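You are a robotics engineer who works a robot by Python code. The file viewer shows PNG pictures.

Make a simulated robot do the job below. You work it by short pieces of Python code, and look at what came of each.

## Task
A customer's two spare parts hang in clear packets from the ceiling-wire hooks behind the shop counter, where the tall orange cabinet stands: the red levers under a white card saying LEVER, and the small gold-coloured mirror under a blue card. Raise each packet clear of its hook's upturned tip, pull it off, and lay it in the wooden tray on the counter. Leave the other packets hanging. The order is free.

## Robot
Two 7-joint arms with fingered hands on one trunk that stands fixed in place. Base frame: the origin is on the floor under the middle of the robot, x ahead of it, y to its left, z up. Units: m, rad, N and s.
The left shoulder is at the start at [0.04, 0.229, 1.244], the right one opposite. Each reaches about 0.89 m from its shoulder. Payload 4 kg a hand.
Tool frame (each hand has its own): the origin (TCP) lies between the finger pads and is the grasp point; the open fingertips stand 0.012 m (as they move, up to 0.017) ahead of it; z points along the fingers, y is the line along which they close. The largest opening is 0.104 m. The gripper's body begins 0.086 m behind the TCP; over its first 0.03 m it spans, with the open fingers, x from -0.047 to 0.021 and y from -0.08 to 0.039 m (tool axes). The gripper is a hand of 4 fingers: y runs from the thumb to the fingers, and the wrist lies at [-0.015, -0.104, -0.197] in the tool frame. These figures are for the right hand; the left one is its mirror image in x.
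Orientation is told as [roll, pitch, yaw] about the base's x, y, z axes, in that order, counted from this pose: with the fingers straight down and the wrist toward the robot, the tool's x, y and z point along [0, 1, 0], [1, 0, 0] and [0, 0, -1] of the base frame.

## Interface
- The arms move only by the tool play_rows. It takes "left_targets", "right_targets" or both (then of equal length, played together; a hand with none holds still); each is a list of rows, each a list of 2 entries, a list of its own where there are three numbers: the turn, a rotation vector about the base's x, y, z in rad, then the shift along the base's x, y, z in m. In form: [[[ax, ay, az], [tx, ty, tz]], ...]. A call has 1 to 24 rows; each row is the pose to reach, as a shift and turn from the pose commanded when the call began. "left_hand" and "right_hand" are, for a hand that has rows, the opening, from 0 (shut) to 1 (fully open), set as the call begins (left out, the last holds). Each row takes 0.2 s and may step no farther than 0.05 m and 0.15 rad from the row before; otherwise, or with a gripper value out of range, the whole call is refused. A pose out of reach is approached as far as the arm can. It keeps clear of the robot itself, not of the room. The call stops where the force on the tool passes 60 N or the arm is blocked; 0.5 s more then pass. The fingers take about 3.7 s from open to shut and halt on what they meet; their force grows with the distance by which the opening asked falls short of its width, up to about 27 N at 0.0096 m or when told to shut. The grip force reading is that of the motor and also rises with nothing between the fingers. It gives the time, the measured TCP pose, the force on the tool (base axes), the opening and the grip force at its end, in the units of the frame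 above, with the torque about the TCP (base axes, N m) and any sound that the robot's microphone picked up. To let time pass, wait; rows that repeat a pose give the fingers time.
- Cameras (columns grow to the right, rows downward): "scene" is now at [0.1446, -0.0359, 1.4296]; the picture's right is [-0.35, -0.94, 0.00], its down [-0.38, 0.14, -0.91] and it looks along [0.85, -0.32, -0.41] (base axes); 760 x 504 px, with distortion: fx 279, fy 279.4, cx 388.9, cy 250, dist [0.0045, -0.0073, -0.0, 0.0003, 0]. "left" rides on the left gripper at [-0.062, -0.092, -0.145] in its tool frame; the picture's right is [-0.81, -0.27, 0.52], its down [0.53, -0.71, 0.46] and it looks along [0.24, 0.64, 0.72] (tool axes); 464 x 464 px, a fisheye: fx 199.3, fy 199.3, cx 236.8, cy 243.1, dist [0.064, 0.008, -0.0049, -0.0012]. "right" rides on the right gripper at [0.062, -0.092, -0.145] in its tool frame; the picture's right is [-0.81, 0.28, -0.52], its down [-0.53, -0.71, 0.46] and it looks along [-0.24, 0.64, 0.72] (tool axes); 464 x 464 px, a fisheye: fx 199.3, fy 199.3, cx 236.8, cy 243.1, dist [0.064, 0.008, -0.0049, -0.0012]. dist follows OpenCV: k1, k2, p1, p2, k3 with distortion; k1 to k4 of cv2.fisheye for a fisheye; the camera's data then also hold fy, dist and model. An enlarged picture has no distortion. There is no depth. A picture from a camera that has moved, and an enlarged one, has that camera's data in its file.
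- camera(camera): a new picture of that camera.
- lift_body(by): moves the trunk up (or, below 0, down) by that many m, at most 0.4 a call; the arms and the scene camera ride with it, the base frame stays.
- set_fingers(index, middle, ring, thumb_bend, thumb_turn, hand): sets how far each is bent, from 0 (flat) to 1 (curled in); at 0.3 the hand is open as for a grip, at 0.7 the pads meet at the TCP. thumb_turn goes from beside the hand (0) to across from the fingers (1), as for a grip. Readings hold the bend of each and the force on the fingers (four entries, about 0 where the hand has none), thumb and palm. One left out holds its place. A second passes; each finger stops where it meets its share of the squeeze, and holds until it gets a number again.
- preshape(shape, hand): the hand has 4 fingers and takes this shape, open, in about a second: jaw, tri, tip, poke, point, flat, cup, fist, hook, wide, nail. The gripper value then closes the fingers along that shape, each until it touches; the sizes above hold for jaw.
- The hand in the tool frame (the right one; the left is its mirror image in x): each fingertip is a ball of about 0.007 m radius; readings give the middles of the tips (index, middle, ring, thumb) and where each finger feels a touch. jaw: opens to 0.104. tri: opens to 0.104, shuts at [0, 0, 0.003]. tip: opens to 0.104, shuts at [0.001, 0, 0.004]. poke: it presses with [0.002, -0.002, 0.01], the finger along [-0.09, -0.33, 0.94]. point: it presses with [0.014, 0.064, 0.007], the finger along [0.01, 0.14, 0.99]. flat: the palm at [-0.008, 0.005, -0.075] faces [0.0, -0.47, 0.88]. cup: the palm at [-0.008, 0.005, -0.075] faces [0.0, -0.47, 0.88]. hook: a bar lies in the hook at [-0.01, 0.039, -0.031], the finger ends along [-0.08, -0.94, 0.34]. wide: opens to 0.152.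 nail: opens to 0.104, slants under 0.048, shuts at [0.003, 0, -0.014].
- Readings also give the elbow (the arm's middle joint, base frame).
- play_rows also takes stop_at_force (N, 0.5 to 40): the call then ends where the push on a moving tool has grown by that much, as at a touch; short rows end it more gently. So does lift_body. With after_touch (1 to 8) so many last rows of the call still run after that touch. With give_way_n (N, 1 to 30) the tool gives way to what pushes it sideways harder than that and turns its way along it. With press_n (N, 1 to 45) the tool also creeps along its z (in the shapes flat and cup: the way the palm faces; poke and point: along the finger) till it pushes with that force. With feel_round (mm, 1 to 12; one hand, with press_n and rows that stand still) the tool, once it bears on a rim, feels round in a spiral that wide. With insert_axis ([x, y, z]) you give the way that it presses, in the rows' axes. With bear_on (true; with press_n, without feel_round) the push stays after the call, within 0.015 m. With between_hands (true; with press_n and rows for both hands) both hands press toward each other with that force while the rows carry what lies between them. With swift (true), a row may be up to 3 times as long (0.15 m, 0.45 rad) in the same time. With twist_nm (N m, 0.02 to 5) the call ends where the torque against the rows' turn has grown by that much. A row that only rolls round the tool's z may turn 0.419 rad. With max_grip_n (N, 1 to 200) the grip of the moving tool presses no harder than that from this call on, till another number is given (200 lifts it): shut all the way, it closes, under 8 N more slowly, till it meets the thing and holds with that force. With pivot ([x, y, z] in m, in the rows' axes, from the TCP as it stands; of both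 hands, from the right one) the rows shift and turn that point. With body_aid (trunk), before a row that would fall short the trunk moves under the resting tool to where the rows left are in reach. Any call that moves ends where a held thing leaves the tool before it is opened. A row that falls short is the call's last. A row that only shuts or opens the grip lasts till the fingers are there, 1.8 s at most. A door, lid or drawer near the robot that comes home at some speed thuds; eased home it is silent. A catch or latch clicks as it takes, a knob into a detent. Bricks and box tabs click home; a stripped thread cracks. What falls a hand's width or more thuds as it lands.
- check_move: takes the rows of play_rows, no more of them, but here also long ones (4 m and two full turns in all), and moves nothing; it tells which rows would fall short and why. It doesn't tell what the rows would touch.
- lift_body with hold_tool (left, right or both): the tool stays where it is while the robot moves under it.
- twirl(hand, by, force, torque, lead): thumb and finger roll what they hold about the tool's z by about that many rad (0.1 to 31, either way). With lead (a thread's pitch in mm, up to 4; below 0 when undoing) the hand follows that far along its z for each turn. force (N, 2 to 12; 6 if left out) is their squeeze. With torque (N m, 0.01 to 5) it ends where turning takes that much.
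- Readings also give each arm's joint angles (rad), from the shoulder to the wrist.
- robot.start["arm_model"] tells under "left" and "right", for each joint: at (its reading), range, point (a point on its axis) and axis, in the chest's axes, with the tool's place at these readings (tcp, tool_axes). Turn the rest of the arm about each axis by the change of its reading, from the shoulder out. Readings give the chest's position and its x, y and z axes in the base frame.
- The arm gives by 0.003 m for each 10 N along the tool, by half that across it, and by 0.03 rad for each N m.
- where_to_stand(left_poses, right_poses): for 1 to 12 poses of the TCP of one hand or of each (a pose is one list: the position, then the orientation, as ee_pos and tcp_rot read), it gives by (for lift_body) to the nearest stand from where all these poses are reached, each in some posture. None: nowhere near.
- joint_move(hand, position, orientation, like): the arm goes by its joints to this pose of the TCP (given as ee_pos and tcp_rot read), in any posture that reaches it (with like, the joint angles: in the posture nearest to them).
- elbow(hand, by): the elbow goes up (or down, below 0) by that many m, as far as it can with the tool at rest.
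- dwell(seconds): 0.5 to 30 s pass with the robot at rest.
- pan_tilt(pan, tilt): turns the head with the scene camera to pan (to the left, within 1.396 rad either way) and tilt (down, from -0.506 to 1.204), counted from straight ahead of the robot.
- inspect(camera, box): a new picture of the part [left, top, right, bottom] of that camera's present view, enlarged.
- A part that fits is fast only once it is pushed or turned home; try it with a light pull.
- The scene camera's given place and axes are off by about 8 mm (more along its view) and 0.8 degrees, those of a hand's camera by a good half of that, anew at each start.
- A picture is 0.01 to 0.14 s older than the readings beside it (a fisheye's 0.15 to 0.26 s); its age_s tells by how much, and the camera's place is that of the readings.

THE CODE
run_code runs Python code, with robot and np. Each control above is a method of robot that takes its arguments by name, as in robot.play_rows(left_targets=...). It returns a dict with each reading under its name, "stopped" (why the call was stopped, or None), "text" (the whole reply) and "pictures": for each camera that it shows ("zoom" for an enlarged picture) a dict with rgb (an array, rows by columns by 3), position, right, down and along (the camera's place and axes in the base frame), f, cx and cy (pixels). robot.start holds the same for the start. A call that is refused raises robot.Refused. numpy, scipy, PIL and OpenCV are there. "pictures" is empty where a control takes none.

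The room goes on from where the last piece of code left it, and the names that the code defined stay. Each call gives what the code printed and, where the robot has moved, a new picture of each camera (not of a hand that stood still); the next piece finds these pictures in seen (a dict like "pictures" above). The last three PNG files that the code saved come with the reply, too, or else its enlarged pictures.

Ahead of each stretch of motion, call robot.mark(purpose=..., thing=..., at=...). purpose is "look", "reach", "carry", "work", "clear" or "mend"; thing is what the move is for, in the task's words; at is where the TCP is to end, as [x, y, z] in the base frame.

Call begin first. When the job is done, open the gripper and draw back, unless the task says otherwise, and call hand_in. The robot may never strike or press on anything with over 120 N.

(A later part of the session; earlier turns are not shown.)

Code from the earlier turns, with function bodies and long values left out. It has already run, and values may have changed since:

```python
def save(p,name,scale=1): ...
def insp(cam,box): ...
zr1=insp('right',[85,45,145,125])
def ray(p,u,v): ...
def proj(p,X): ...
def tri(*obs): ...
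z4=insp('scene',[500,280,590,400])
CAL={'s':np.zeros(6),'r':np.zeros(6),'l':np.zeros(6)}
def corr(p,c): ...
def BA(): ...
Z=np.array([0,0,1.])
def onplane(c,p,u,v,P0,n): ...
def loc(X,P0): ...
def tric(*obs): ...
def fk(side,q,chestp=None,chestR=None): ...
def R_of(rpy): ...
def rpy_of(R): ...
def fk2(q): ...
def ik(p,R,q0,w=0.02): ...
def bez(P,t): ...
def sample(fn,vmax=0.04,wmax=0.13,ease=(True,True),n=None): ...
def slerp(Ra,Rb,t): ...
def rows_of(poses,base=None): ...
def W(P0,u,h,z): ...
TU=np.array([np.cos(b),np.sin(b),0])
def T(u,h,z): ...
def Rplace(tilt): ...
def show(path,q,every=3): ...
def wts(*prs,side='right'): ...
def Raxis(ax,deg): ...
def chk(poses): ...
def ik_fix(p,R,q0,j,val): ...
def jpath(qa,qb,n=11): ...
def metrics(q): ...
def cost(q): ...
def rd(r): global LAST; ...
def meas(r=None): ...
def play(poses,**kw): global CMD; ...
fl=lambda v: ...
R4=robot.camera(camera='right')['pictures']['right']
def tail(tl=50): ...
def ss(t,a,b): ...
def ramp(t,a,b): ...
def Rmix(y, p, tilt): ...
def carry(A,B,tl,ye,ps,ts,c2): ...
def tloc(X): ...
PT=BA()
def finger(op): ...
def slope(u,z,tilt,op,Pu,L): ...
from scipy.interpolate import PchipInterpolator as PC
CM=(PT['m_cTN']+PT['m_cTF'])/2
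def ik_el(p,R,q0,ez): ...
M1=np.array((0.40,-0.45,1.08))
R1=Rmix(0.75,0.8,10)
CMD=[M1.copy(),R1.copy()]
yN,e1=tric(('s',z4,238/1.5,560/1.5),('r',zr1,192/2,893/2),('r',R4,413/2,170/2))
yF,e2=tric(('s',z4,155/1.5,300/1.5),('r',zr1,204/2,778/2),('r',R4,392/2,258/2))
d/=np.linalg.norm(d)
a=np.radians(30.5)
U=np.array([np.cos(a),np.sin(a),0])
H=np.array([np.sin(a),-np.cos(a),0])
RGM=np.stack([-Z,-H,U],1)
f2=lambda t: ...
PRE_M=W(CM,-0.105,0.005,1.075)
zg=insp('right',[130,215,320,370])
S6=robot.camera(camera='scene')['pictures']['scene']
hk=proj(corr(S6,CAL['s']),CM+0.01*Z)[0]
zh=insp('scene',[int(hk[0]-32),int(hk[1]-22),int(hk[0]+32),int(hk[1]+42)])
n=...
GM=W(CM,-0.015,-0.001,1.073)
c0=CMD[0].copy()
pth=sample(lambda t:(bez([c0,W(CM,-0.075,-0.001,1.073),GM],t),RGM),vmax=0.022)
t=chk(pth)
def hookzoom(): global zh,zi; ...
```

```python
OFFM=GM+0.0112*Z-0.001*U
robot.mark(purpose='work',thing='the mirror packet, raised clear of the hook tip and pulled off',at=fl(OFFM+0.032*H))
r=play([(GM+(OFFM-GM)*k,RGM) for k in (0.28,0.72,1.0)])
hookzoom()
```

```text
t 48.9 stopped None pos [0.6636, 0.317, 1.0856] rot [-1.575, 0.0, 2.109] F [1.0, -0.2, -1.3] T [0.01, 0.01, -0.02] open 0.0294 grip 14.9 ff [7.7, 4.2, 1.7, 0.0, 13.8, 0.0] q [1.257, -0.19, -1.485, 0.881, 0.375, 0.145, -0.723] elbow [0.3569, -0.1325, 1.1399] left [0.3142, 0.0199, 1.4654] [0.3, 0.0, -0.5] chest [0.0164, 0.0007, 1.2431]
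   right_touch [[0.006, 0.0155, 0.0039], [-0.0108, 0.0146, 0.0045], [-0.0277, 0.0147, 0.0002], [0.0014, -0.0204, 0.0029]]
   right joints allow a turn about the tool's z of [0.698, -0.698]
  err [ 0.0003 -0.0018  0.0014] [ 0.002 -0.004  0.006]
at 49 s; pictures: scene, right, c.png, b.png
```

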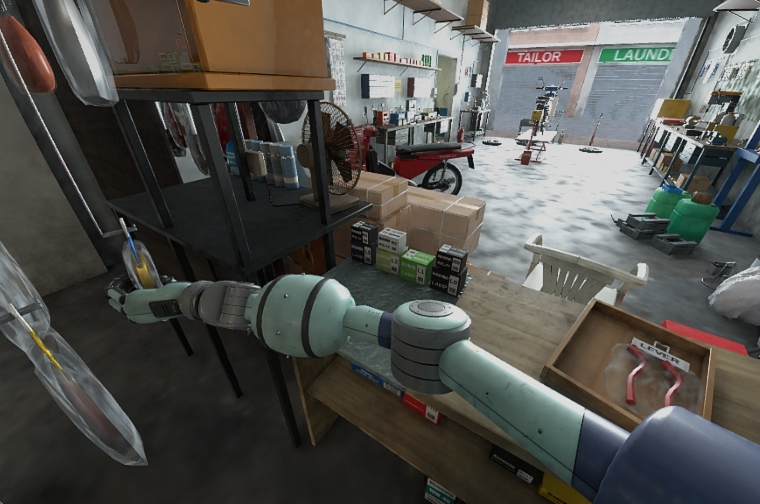

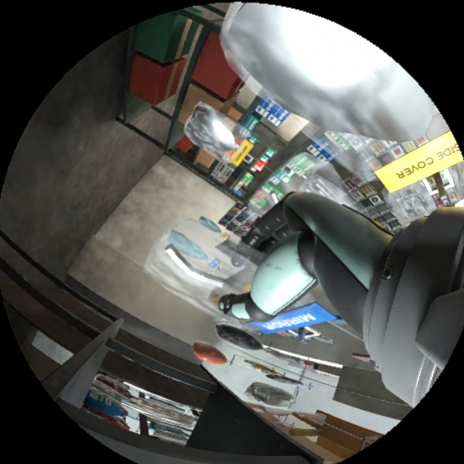

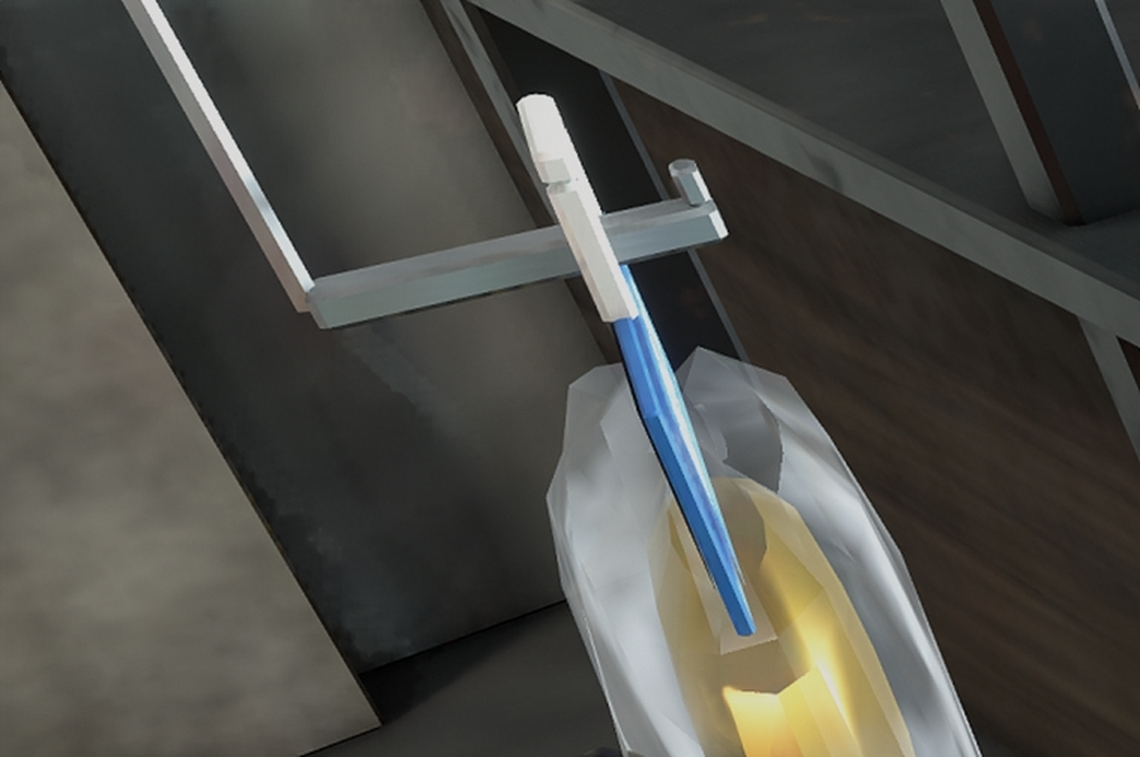

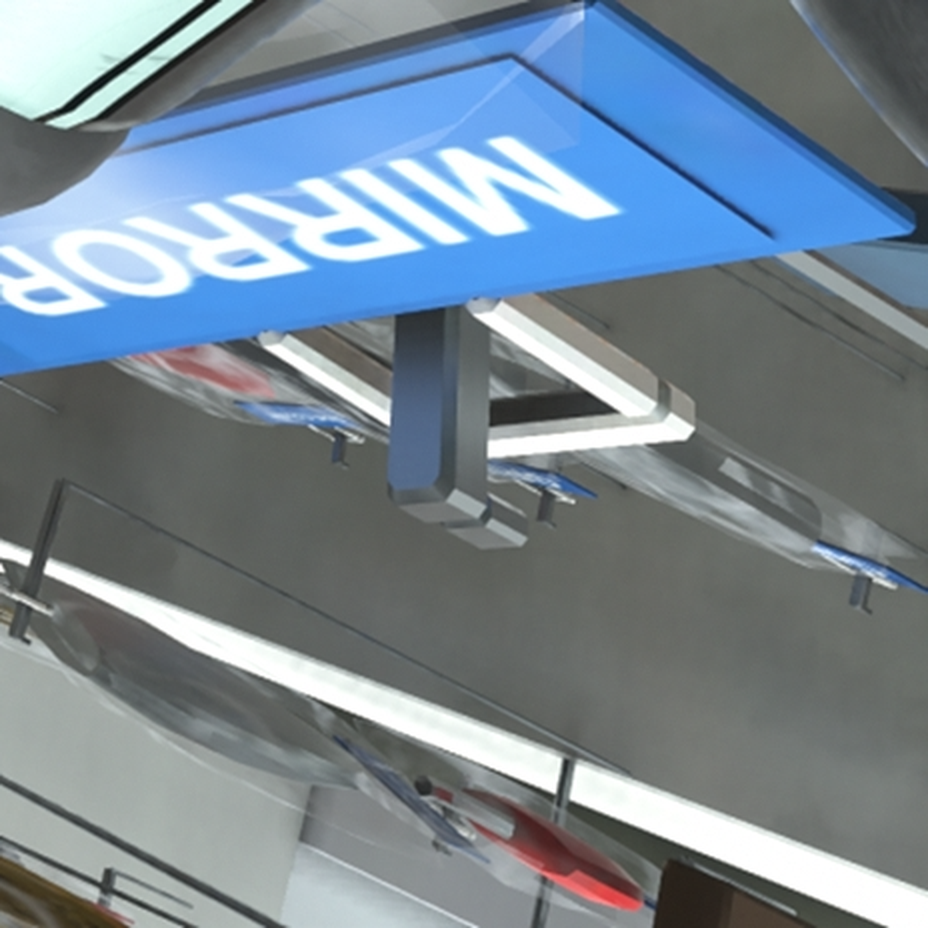

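```python
D={}
for nm,a_,b_ in [('tiptop',(683,165),(520,528)),('tipbot',(725,234),(415,500)),('post bot',(620,318),(505,298)),('post top',(562,187),(652,400))]:
    X,e=tric(('s',zh,a_[0]/1.5,a_[1]/1.5),('r',zi,b_[0]/2,b_[1]/2));D[nm]=loc(X,CM);print(nm,D[nm],e)
over=D['post top'][2]-D['tiptop'][2];under=D['tipbot'][2]-D['post bot'][2];side=D['tiptop'][0]-D['post top'][0]
print(over,under,side)
if over>0.002 and under>0.002 and 0.008<side<0.018:
    r=play([(OFFM+d*H,RGM) for d in (0.003,0.008,0.013,0.018,0.023,0.028,0.031)],stop_at_force=4.0)
    hookzoom()
```

```text
tiptop [-0.0007  0.0181  1.201 ] [0.001, 0.001]
tipbot [0.0004 0.0195 1.189 ] [0.0004, 0.0004]
post bot [-0.0129  0.0048  1.185 ] [0.0004, 0.0004]
post top [-0.0117  0.0055  1.2054] [0.0004, 0.0004]
0.0043999999999999595 0.0040000000000000036 0.010923787411284393
t 51.5 stopped None pos [0.6805, 0.292, 1.0856] rot [-1.575, -0.001, 2.109] F [0.7, -0.9, -1.8] T [0.02, 0.03, 0.0] open 0.0292 grip 14.4 ff [7.6, 4.6, 2.5, 0.1, 14.8, 0.1] q [1.281, -0.131, -1.517, 0.899, 0.377, 0.187, -0.681] elbow [0.3623, -0.1553, 1.1502] left [0.3143, 0.0199, 1.4653] [-0.1, 0.8, -0.3] chest [0.0178, -0.0008, 1.2432]
   right_touch [[0.0057, 0.015, 0.0041], [-0.0111, 0.0155, 0.0045], [-0.0275, 0.0152, 0.0002], [0.0005, -0.0195, 0.0032]]
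   right joints allow a turn about the tool's z of [0.873, -0.873]
  err [ 0.0014 -0.0001  0.0014] [ 0.003 -0.003  0.006]
at 51 s; pictures: scene, right, c.png, b.png
```

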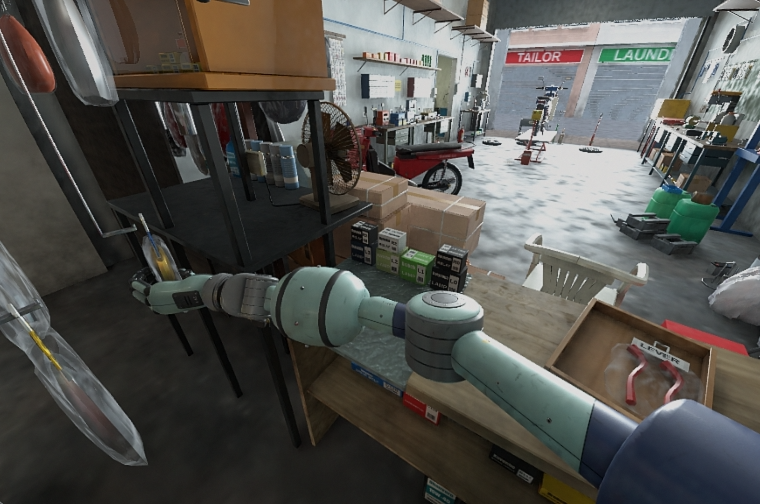

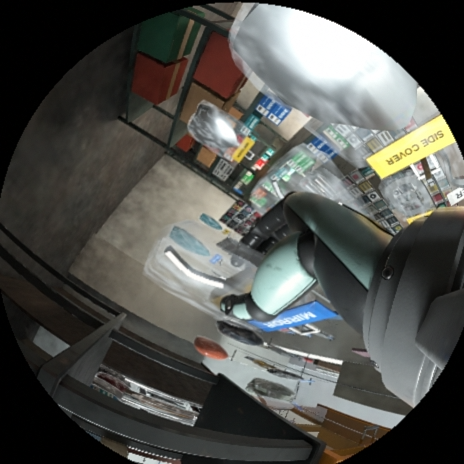

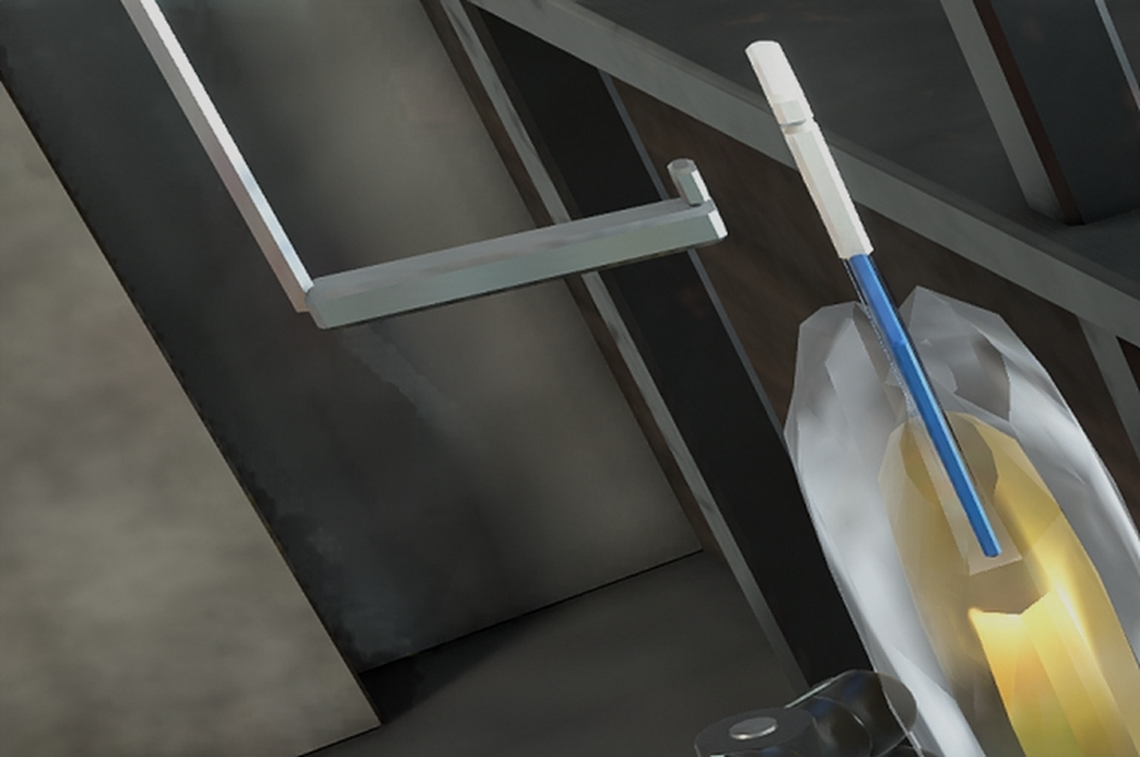

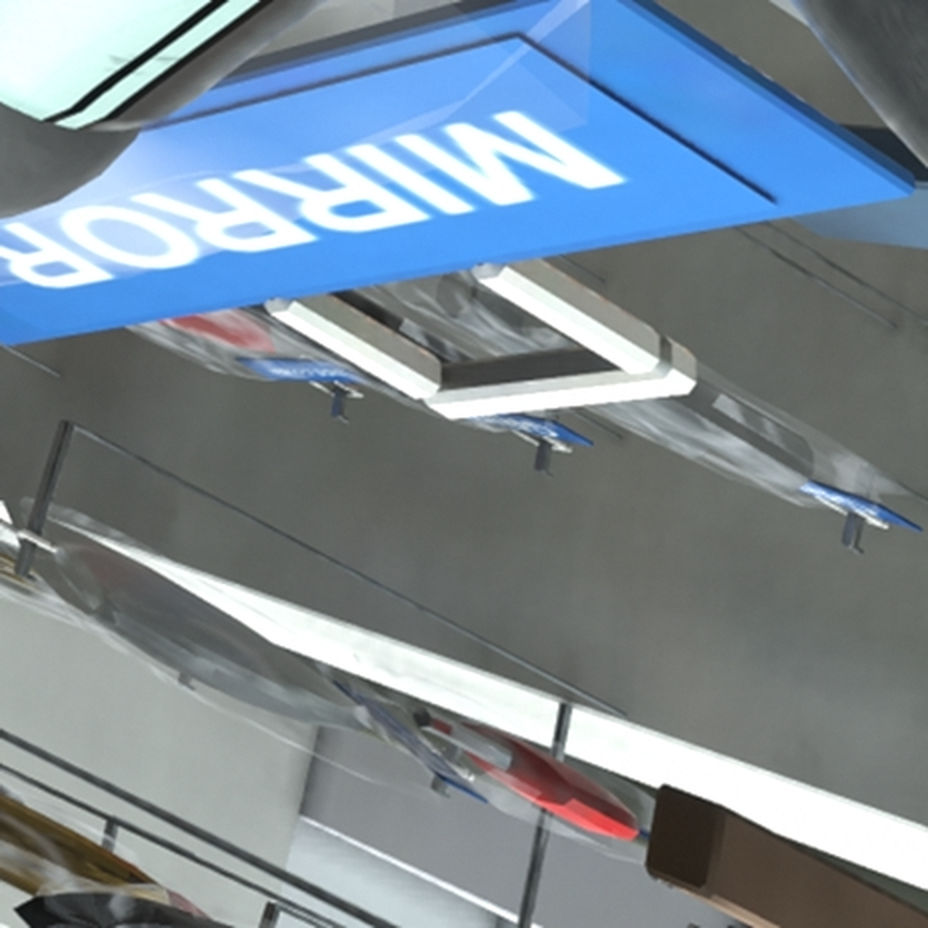

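```python
A=CMD[0].copy();RPM=Rplace(-35)
B=T(0.056,-0.04,0.975)
fn=lambda t:(bez([A,A+np.array([0.0,-0.25,0.0]),B+np.array([0.02,0.12,0.09]),B],t),slerp(RGM,RPM,ramp(t,0.08,0.97)))
pth=sample(fn,0.0485,0.135)
corners=np.array([[x,0,z] for x in(-0.128,0.098) for z in(-0.055,0.088)]+[[0.062,-0.092,-0.145]])
allp=np.concatenate([p+corners@R.T for p,R in pth])
print(len(pth),allp[:,2].min(),np.linalg.norm(allp[:,:2]-PT['rack'][:2],axis=1).min())
print(chk(pth))
print(chk(pth[1::2]+[(T(0.058,-0.04,0.915),RPM),(T(0.03,-0.04,0.93),Rplace(-25)),(T(0.01,-0.04,0.93),Rplace(-20))]))
q=show(pth,np.array(LAST['right_joint angles']),4)
```

```text
23 0.9029146201025686 0.09995667492439543
every row is in reach
right fingertips at the last pose, as now bent (base frame): [[0.489, -0.619, 0.985], [0.499, -0.633, 0.985], [0.505, -0.649, 0.988], [0.46, -0.643, 0.96]]
every row is in reach
right fingertips at the last pose, as now bent (base frame): [[0.451, -0.641, 0.934], [0.46, -0.655, 0.935], [0.467, -0.671, 0.939], [0.417, -0.667, 0.92]]
0 [0.6788 0.2758 1.0842] [ 1.27 -0.08 -1.51  0.97  0.38  0.16 -0.69] 0.0 0.0 elbow [ 0.38 -0.17  1.14] wrist [0.56 0.09 1.1 ]
4 [0.6587 0.1048 1.0813] [ 1.15  0.42 -1.38  1.53  0.42  0.04 -0.66] 0.0 0.0 elbow [ 0.35 -0.34  1.11] wrist [ 0.53 -0.08  1.1 ]
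8 [ 0.6204 -0.0773  1.0735] [ 0.96  0.88 -1.2   1.87  0.58  0.04 -0.51] 0.0 0.0 elbow [ 0.26 -0.48  1.11] wrist [ 0.47 -0.24  1.1 ]
12 [ 0.5749 -0.2574  1.0598] [ 0.93  1.34 -1.26  1.96  0.72  0.26 -0.17] 0.0 0.0 elbow [ 0.15 -0.56  1.19] wrist [ 0.41 -0.4   1.1 ]
16 [ 0.5264 -0.4357  1.0369] [ 0.92  1.63 -1.35  1.76  0.45  0.54  0.55] 0.0 0.0 elbow [ 0.07 -0.57  1.24] wrist [ 0.35 -0.56  1.11]
20 [ 0.4826 -0.6011  0.9931] [ 0.82  1.61 -1.35  1.25  0.24  0.89  1.12] 0.0 0.0 elbow [ 0.07 -0.57  1.24] wrist [ 0.32 -0.71  1.09]
22 [ 0.476  -0.6329  0.975 ] [ 0.8   1.55 -1.36  1.07  0.22  0.99  1.17] 0.0 0.0 elbow [ 0.09 -0.57  1.22] wrist [ 0.31 -0.74  1.08]
at 51 s; pictures: scene
```

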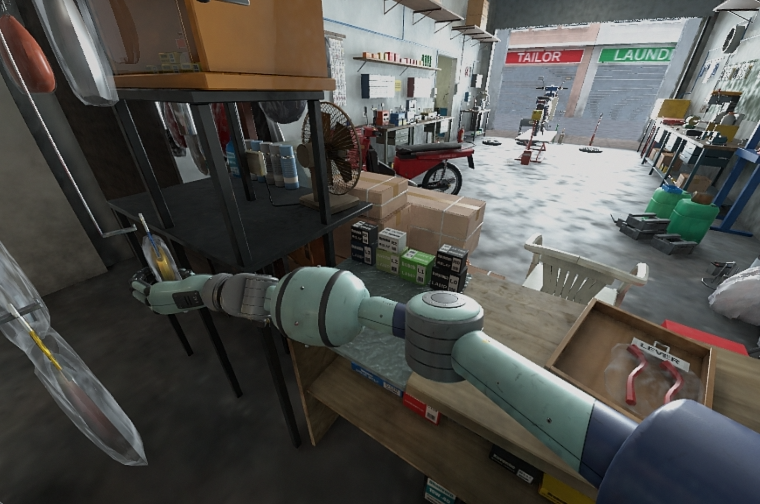

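```python
B=T(0.056,-0.04,0.962)
fn=lambda t:(bez([A,A+np.array([0.0,-0.25,0.0]),B+np.array([0.02,0.10,0.12]),B],t),slerp(RGM,RPM,ramp(t,0.08,0.97)))
pth=sample(fn,0.0475,0.135)
allp=np.concatenate([p+corners@R.T for p,R in pth]);t=chk(pth);print(len(pth),allp[:,2].min(),t)
if t.startswith('every') and allp[:,2].min()>0.885:
    robot.mark(purpose='carry',thing='the mirror packet, to the wooden tray',at=fl(T(0.058,-0.04,0.925)))
    r=play(pth)
    za=insp('scene',[530,280,740,470]); save(za,'c.png',1.5)
    zd=insp('right',[90,170,345,400]); save(zd,'a.png',2.5)
```

```text
23 0.8899146201025686 every row is in reach
right fingertips at the last pose, as now bent (base frame): [[0.489, -0.619, 0.972], [0.499, -0.633, 0.972], [0.505, -0.649, 0.975], [0.46, -0.643, 0.947]]
t 56.7 stopped None pos [0.4749, -0.6352, 0.9649] rot [-0.008, -0.607, 0.526] F [0.5, 0.5, -1.1] T [-0.02, 0.01, -0.02] open 0.0293 grip 15.0 ff [7.0, 5.2, 2.5, 0.0, 15.3, 0.0] q [0.929, 1.531, -1.52, 1.045, 0.253, 1.004, 1.133] elbow [0.0751, -0.5715, 1.2197] left [0.3142, 0.0197, 1.4654] [0.0, 0.2, 0.5] chest [0.0175, 0.0002, 1.2452]
   right_touch [[0.0063, 0.0156, 0.004], [-0.0108, 0.0169, 0.0038], [-0.0284, 0.016, -0.0005], [0.0005, -0.0204, 0.0033]]
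   right joints allow a turn about the tool's z of [4.189, -0.698]
  err [-0.0011 -0.0023  0.0029] [-0.008  0.     0.001]
at 57 s; pictures: scene, right, c.png, a.png
```

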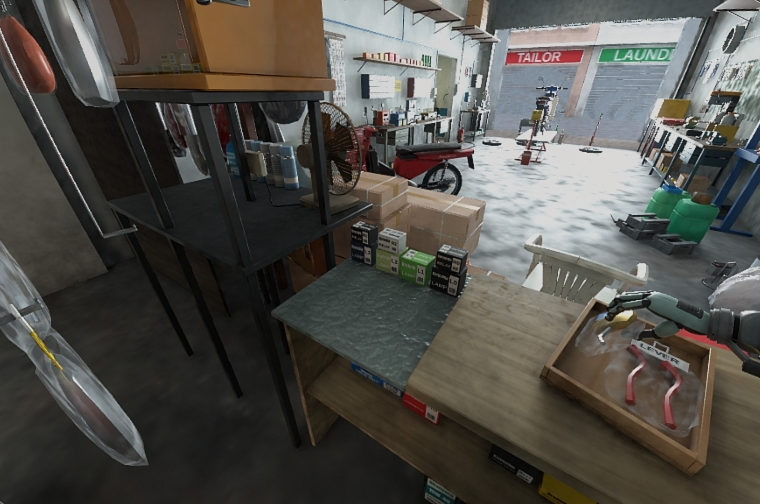

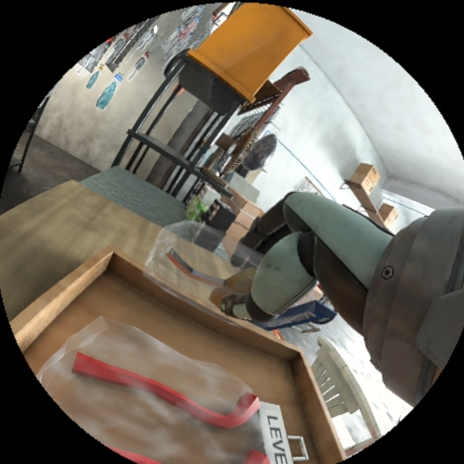

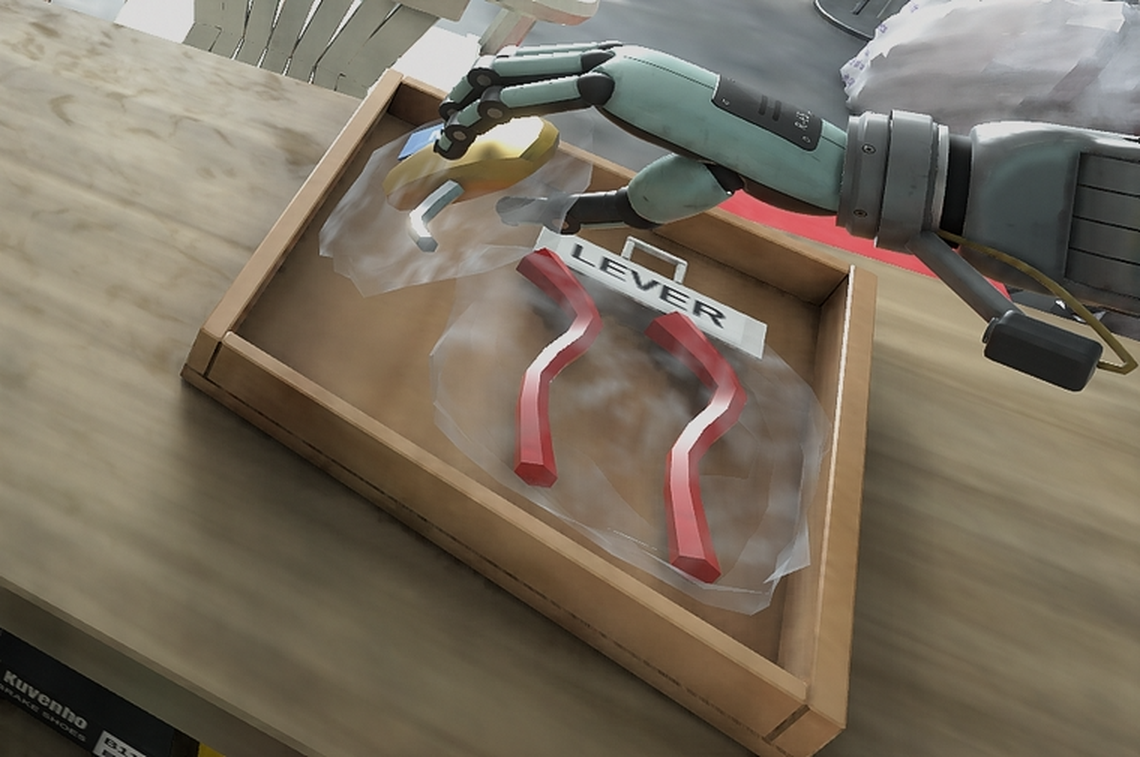

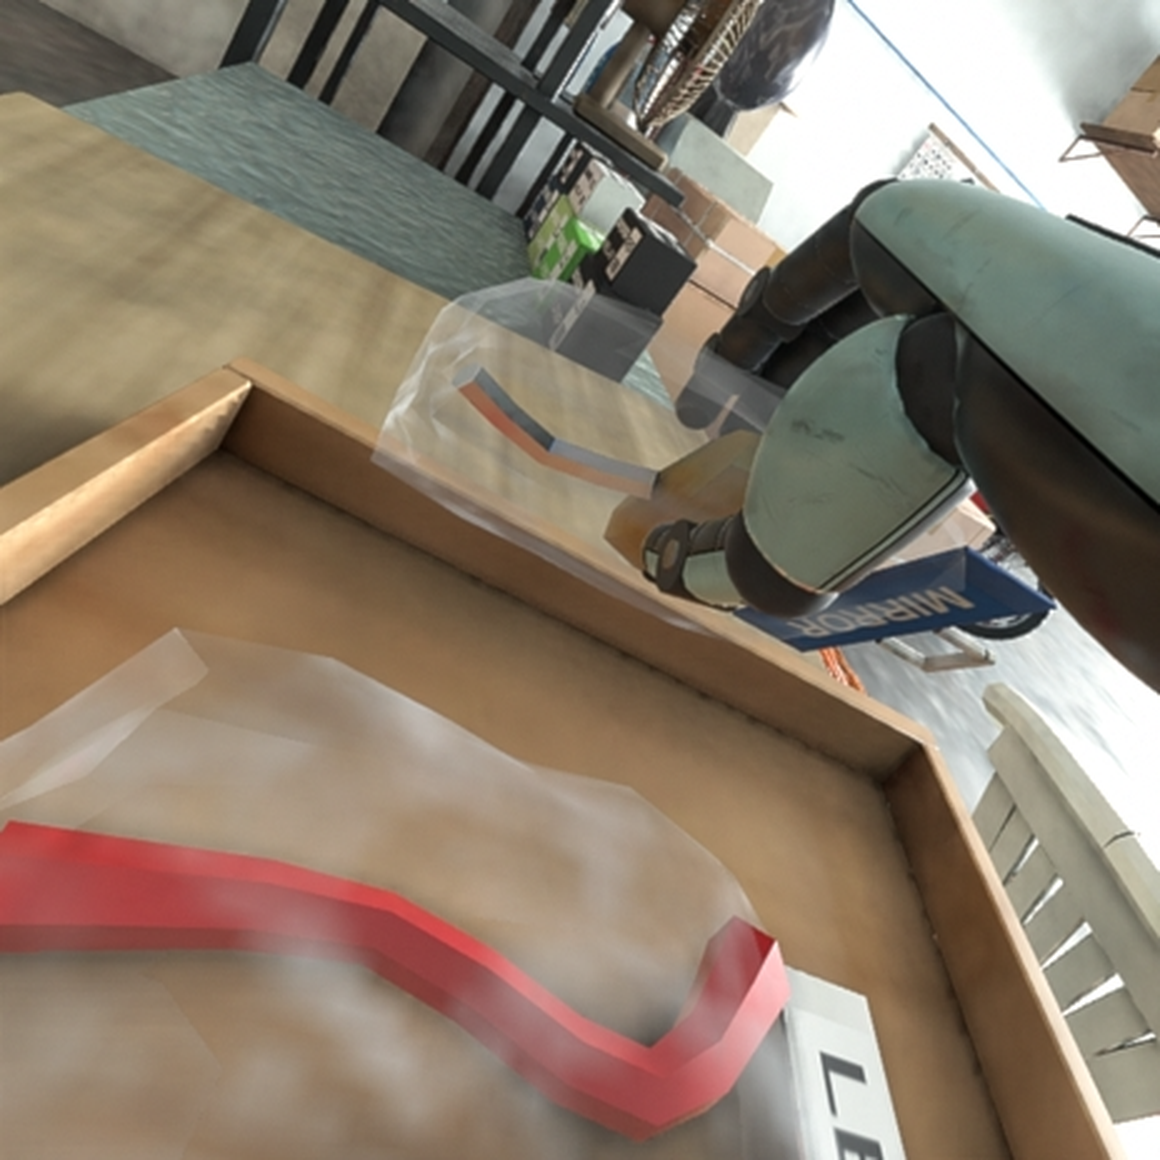

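```python
print('bag edge',[tloc(onplane('s',za,u/1.5,v/1.5,np.array([0,0,0.905]),Z)) for u,v in [(320,250),(322,228),(370,155)]],'tcp',tloc(meas()[0]))
print('wall',tloc(onplane('r',zd,252/2.5,382/2.5,np.array([0,0,0.875]),Z)),tloc(onplane('s',za,228/1.5,332/1.5,np.array([0,0,0.875]),Z)))
zs=[0.958,0.953,0.948,0.943,0.939,0.935,0.932,0.929,0.926,0.923,0.92,0.917,0.914,0.911,0.908,0.905]
dn=[(T(0.056+0.004*min(1,(i+1)/5),-0.04,z),RPM) for i,z in enumerate(zs)]
r=play(dn,stop_at_force=1.8)
print(tloc(meas()[0]))
za=insp('scene',[530,280,740,470]); save(za,'c.png',1.5)
zd=insp('right',[90,170,345,400]); save(zd,'a.png',2.5)
```

```text
bag edge [array([ 0.1063, -0.0996,  0.905 ]), array([ 0.1113, -0.0797,  0.905 ]), array([0.1108, 0.0145, 0.905 ])] tcp [ 0.0539 -0.0385  0.9649]
wall [ 0.1229 -0.1696  0.875 ] [ 0.1242 -0.1706  0.875 ]
t 60.1 stopped stopped in row 14 (right hand): the force on the tool changed by as much as was asked; the commanded pose now lies on the row's line, as far along as the tool got pos [0.4807, -0.6332, 0.9179] rot [-0.008, -0.607, 0.526] F [-0.5, -0.9, -1.1] T [0.0, 0.01, 0.02] open 0.0293 grip 15.0 ff [7.3, 5.3, 2.1, 0.0, 15.2, 0.1] q [0.836, 1.429, -1.524, 0.932, 0.344, 1.042, 1.037] elbow [0.1, -0.5683, 1.1916] left [0.3144, 0.0201, 1.463] [0.3, -0.3, -0.6] chest [0.018, 0.0, 1.2452]
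   right_touch [[0.0062, 0.0155, 0.0042], [-0.0114, 0.0149, 0.0042], [-0.0284, 0.0143, -0.0007], [0.0, -0.0195, 0.0031]]
   right joints allow a turn about the tool's z of [0.873, -0.349]
   stopped in row 14 (right hand) the force on the tool changed by as much as was asked; the commanded pose now lies on the row's line, as far along as the tool got
  err [ 0.0013 -0.0023  0.0129] [-0.008  0.     0.001]
[ 0.06   -0.0374  0.9179]
at 60 s; pictures: scene, right, c.png, a.png
```

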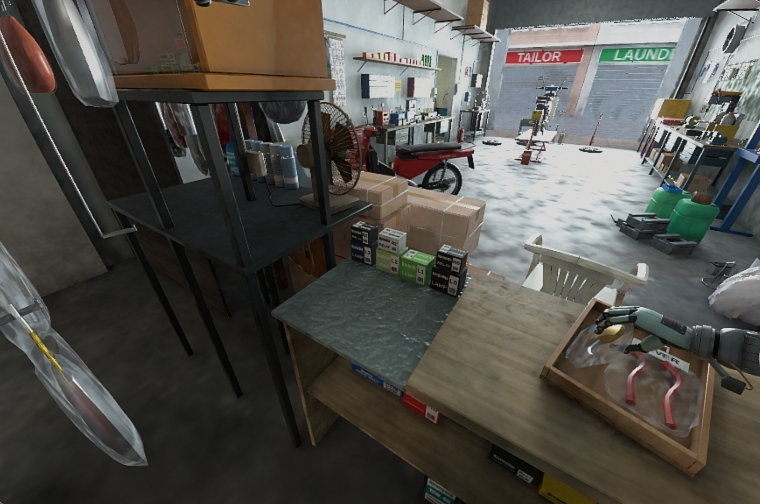

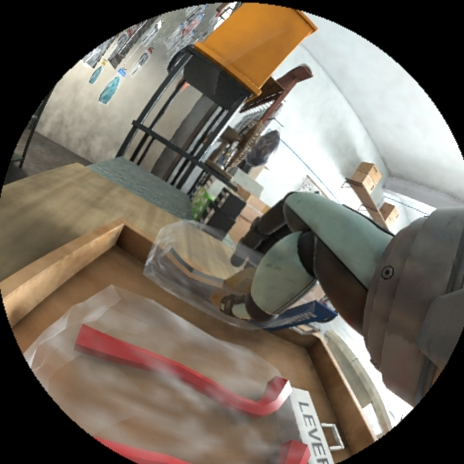

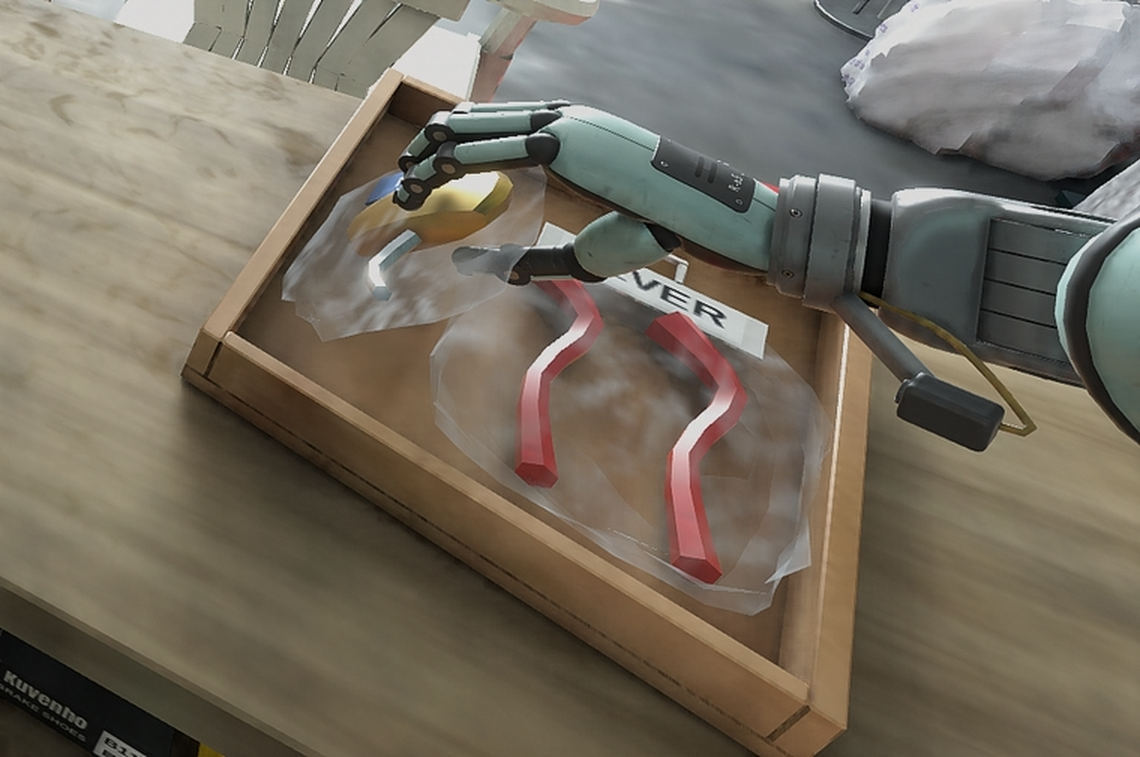

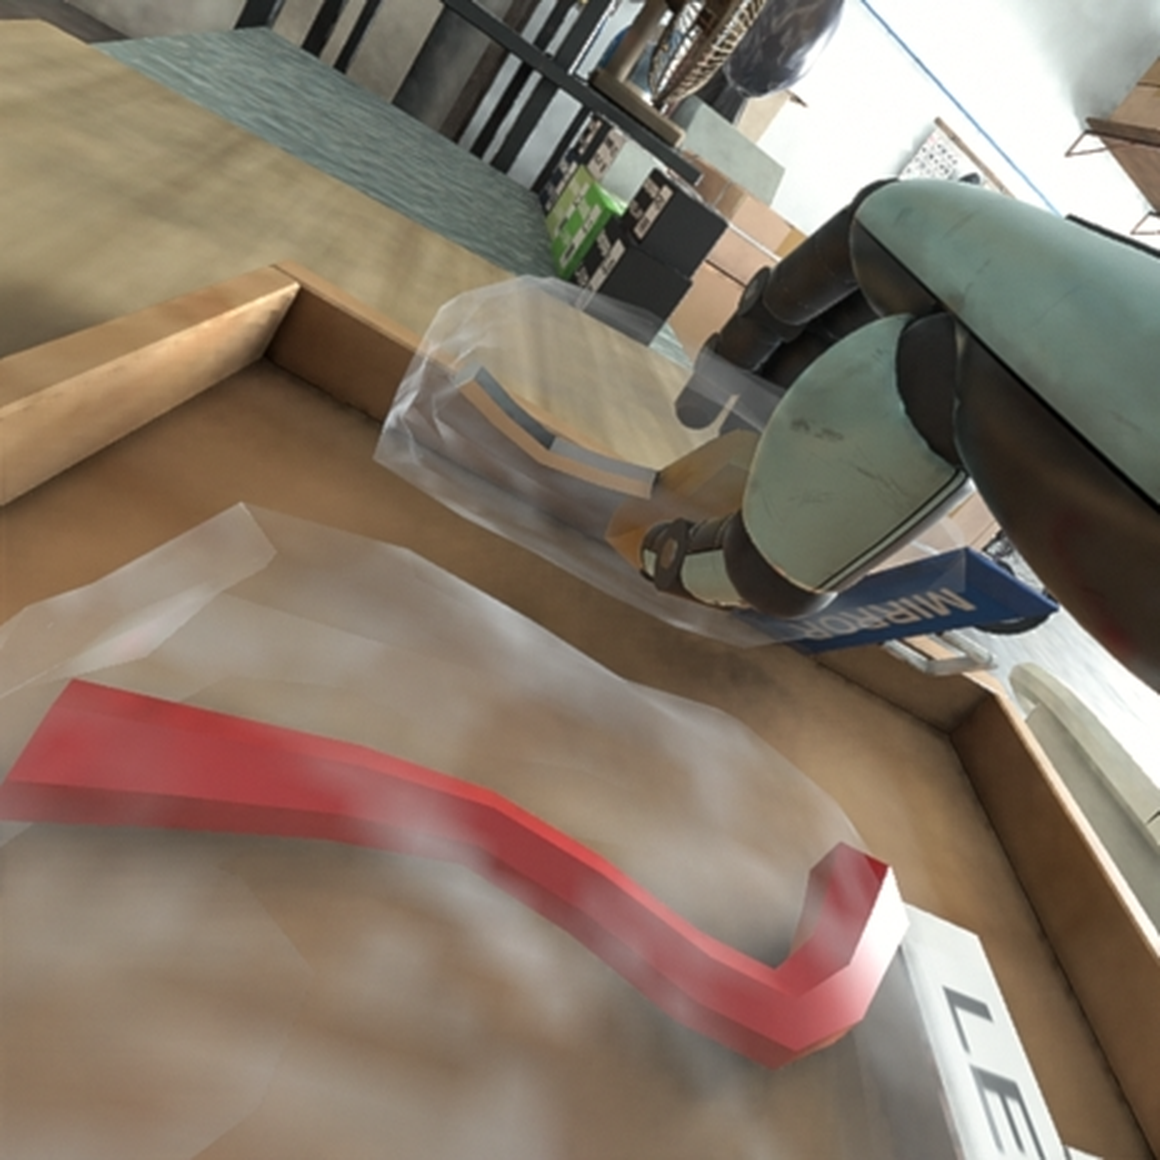

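```python
CMD=[T(0.060,-0.04,0.9175),RPM]
r=play([(T(0.060+d,-0.04,0.918),RPM) for d in (0.002,0.004,0.006,0.008,0.010)],stop_at_force=2.2)
u0,h0,z0=tloc(meas()[0]);print(u0,h0,z0)
CMD=[T(u0,h0,z0),RPM]
key=np.array([[0,u0,z0,-35],[4,u0,z0+0.003,-32],[9,u0-0.006,z0+0.007,-26],[13,u0-0.021,z0+0.006,-22],[17,u0-0.039,z0+0.004,-20],[18,u0-0.041,z0+0.004,-20]])
K=PC(key[:,0],key[:,1:])(np.arange(1,19))
rel=[(T(u,h0,z),Rplace(tl)) for u,z,tl in K]
t=chk(rel);print(t)
if t.startswith('every') and r['right_opening']>0.02:
    robot.mark(purpose='clear',thing='the mirror packet, let down in the tray',at=fl(rel[-1][0]))
    r=play(rel,right_hand=0.85,stop_at_force=7.0)
    print(tloc(meas()[0]))
za=insp('scene',[530,280,740,470]); save(za,'c.png',1.5)
zd=insp('right',[90,170,345,420]); save(zd,'a.png',2.5)
```

```text
t 61.5 stopped stopped in row 5 (right hand): the force on the tool changed by as much as was asked; the commanded pose now lies on the row's line, as far along as the tool got pos [0.4838, -0.6301, 0.9192] rot [-0.01, -0.606, 0.526] F [-0.8, -0.6, -1.8] T [-0.04, 0.08, 0.01] open 0.0294 grip 15.4 ff [6.5, 4.7, 2.0, 0.0, 15.5, 0.1] q [0.845, 1.426, -1.52, 0.935, 0.33, 1.03, 1.047] elbow [0.103, -0.5652, 1.1918] left [0.3142, 0.02, 1.4626] [0.2, 0.0, 0.0] chest [0.0175, 0.0, 1.2452]
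   right_touch [[0.006, 0.0144, 0.0035], [-0.0096, 0.0144, 0.0032], [-0.0281, 0.0155, 0.0005], [-0.0002, -0.0214, 0.0029]]
   right joints allow a turn about the tool's z of [0.873, -0.349]
   stopped in row 5 (right hand) the force on the tool changed by as much as was asked; the commanded pose now lies on the row's line, as far along as the tool got
  err [-0.0043 -0.0042  0.0012] [-0.01  0.    0.  ]
0.06418315869830293 -0.038523428074642416 0.9192
every row is in reach
right fingertips at the last pose, as now bent (base frame): [[0.463, -0.634, 0.926], [0.472, -0.649, 0.926], [0.479, -0.664, 0.93], [0.428, -0.661, 0.911]]
t 66.0 stopped None pos [0.4491, -0.6482, 0.9223] rot [-0.003, -0.351, 0.519] F [-0.5, -0.9, 0.1] T [0.04, -0.04, -0.01] open 0.0893 grip 0.0 ff [0.1, 0.0, 0.0, 0.0, 0.0, 0.0] q [0.977, 1.541, -1.557, 1.068, -0.051, 0.899, 1.321] elbow [0.0737, -0.5724, 1.2223] left [0.3142, 0.0203, 1.4626] [0.3, -0.7, 0.5] chest [0.0175, 0.0002, 1.2452]
   right joints allow a turn about the tool's z of [0.698, -0.698]
  err [ 0.0009  0.0023 -0.0009] [-0.001 -0.003 -0.002]
[ 0.0251 -0.0401  0.9223]
at 66 s; pictures: scene, right, c.png, a.png
```

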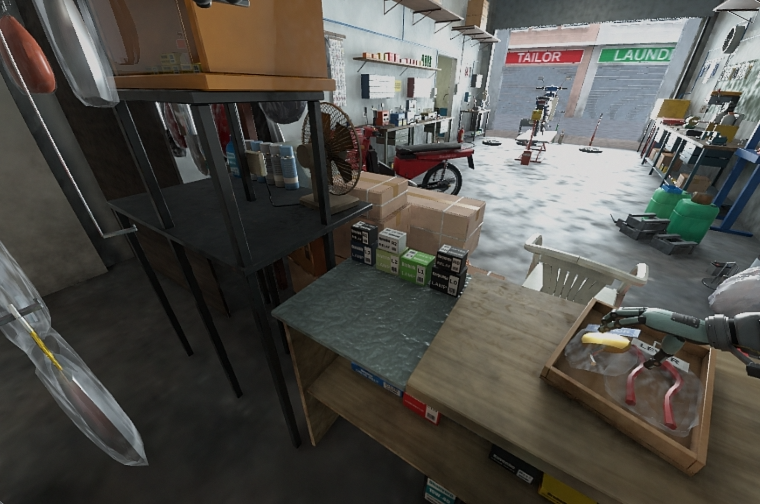

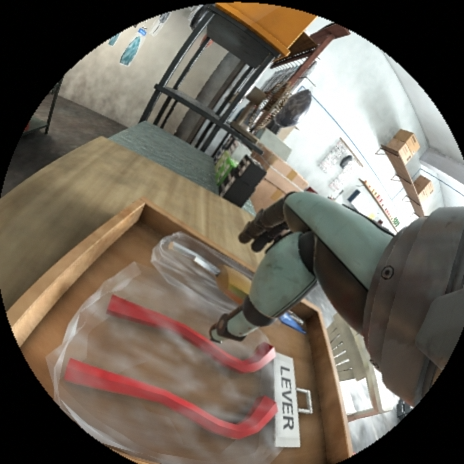

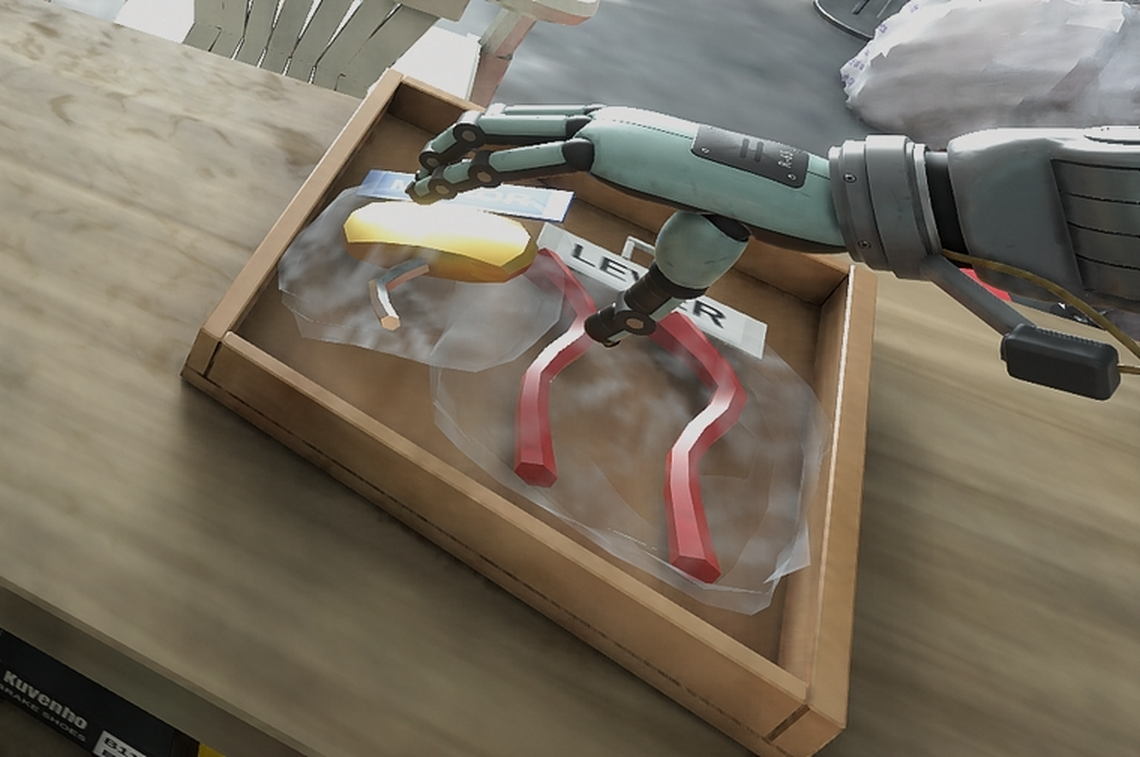

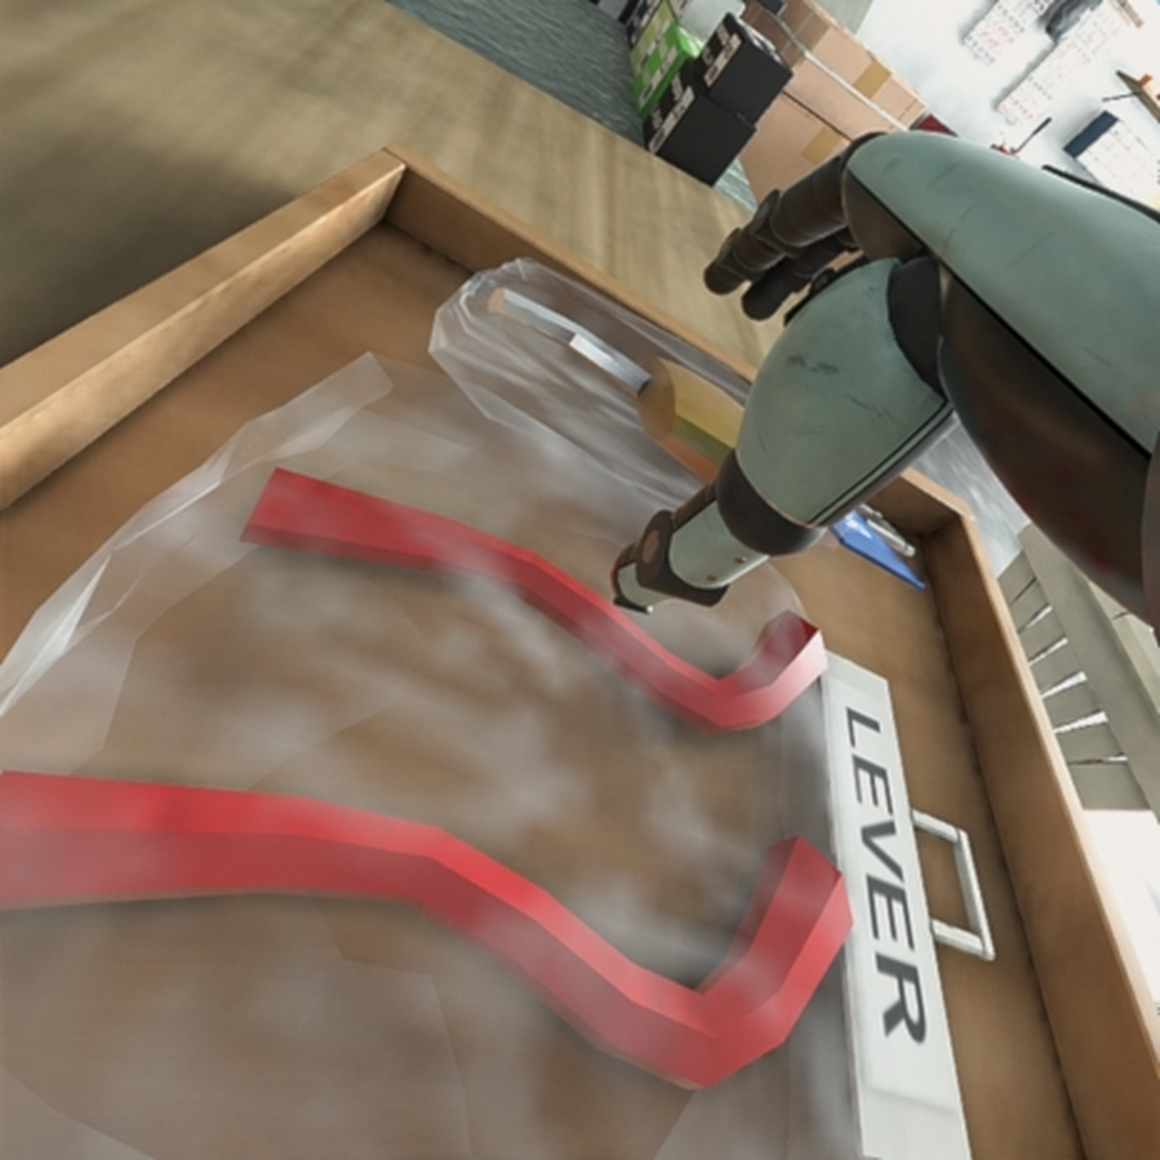

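```python
c0,Rc=CMD[0].copy(),CMD[1].copy()
E=T(0.0,-0.08,1.09)
pth=sample(lambda t:(bez([c0,c0+0.07*Z-0.018*TU,E],t),slerp(Rc,Rplace(-5),ramp(t,0.15,1))),0.035,0.12)
t=chk(pth);print(t)
if t.startswith('every'):
    robot.mark(purpose='clear',thing='the wooden tray with both packets',at=fl(E))
    r=play(pth,right_hand=1.0)
za=insp('scene',[530,280,740,480]); save(za,'c.png',1.5)
zd=insp('right',[90,220,320,420]); save(zd,'a.png',2.5)
```

```text
every row is in reach
right fingertips at the last pose, as now bent (base frame): [[0.45, -0.593, 1.09], [0.458, -0.609, 1.09], [0.466, -0.624, 1.093], [0.363, -0.65, 1.082]]
t 67.9 stopped None pos [0.4072, -0.6243, 1.0903] rot [-0.005, -0.083, 0.519] F [0.1, -0.2, -0.6] T [0.0, 0.0, -0.01] open 0.0976 grip 0.1 ff [0.0, 0.0, 0.1, 0.0, 0.0, 0.1] q [1.14, 1.794, -1.145, 1.466, -0.897, 1.1, 2.171] elbow [0.0004, -0.5694, 1.2746] left [0.3142, 0.0203, 1.4628] [-0.3, 0.1, -0.5] chest [0.0164, 0.0005, 1.2429]
   right joints allow a turn about the tool's z of [0.524, -1.047]
  err [-0.0003  0.0017  0.0003] [-0.006  0.001 -0.002]
at 69 s; pictures: scene, right, c.png, a.png
```

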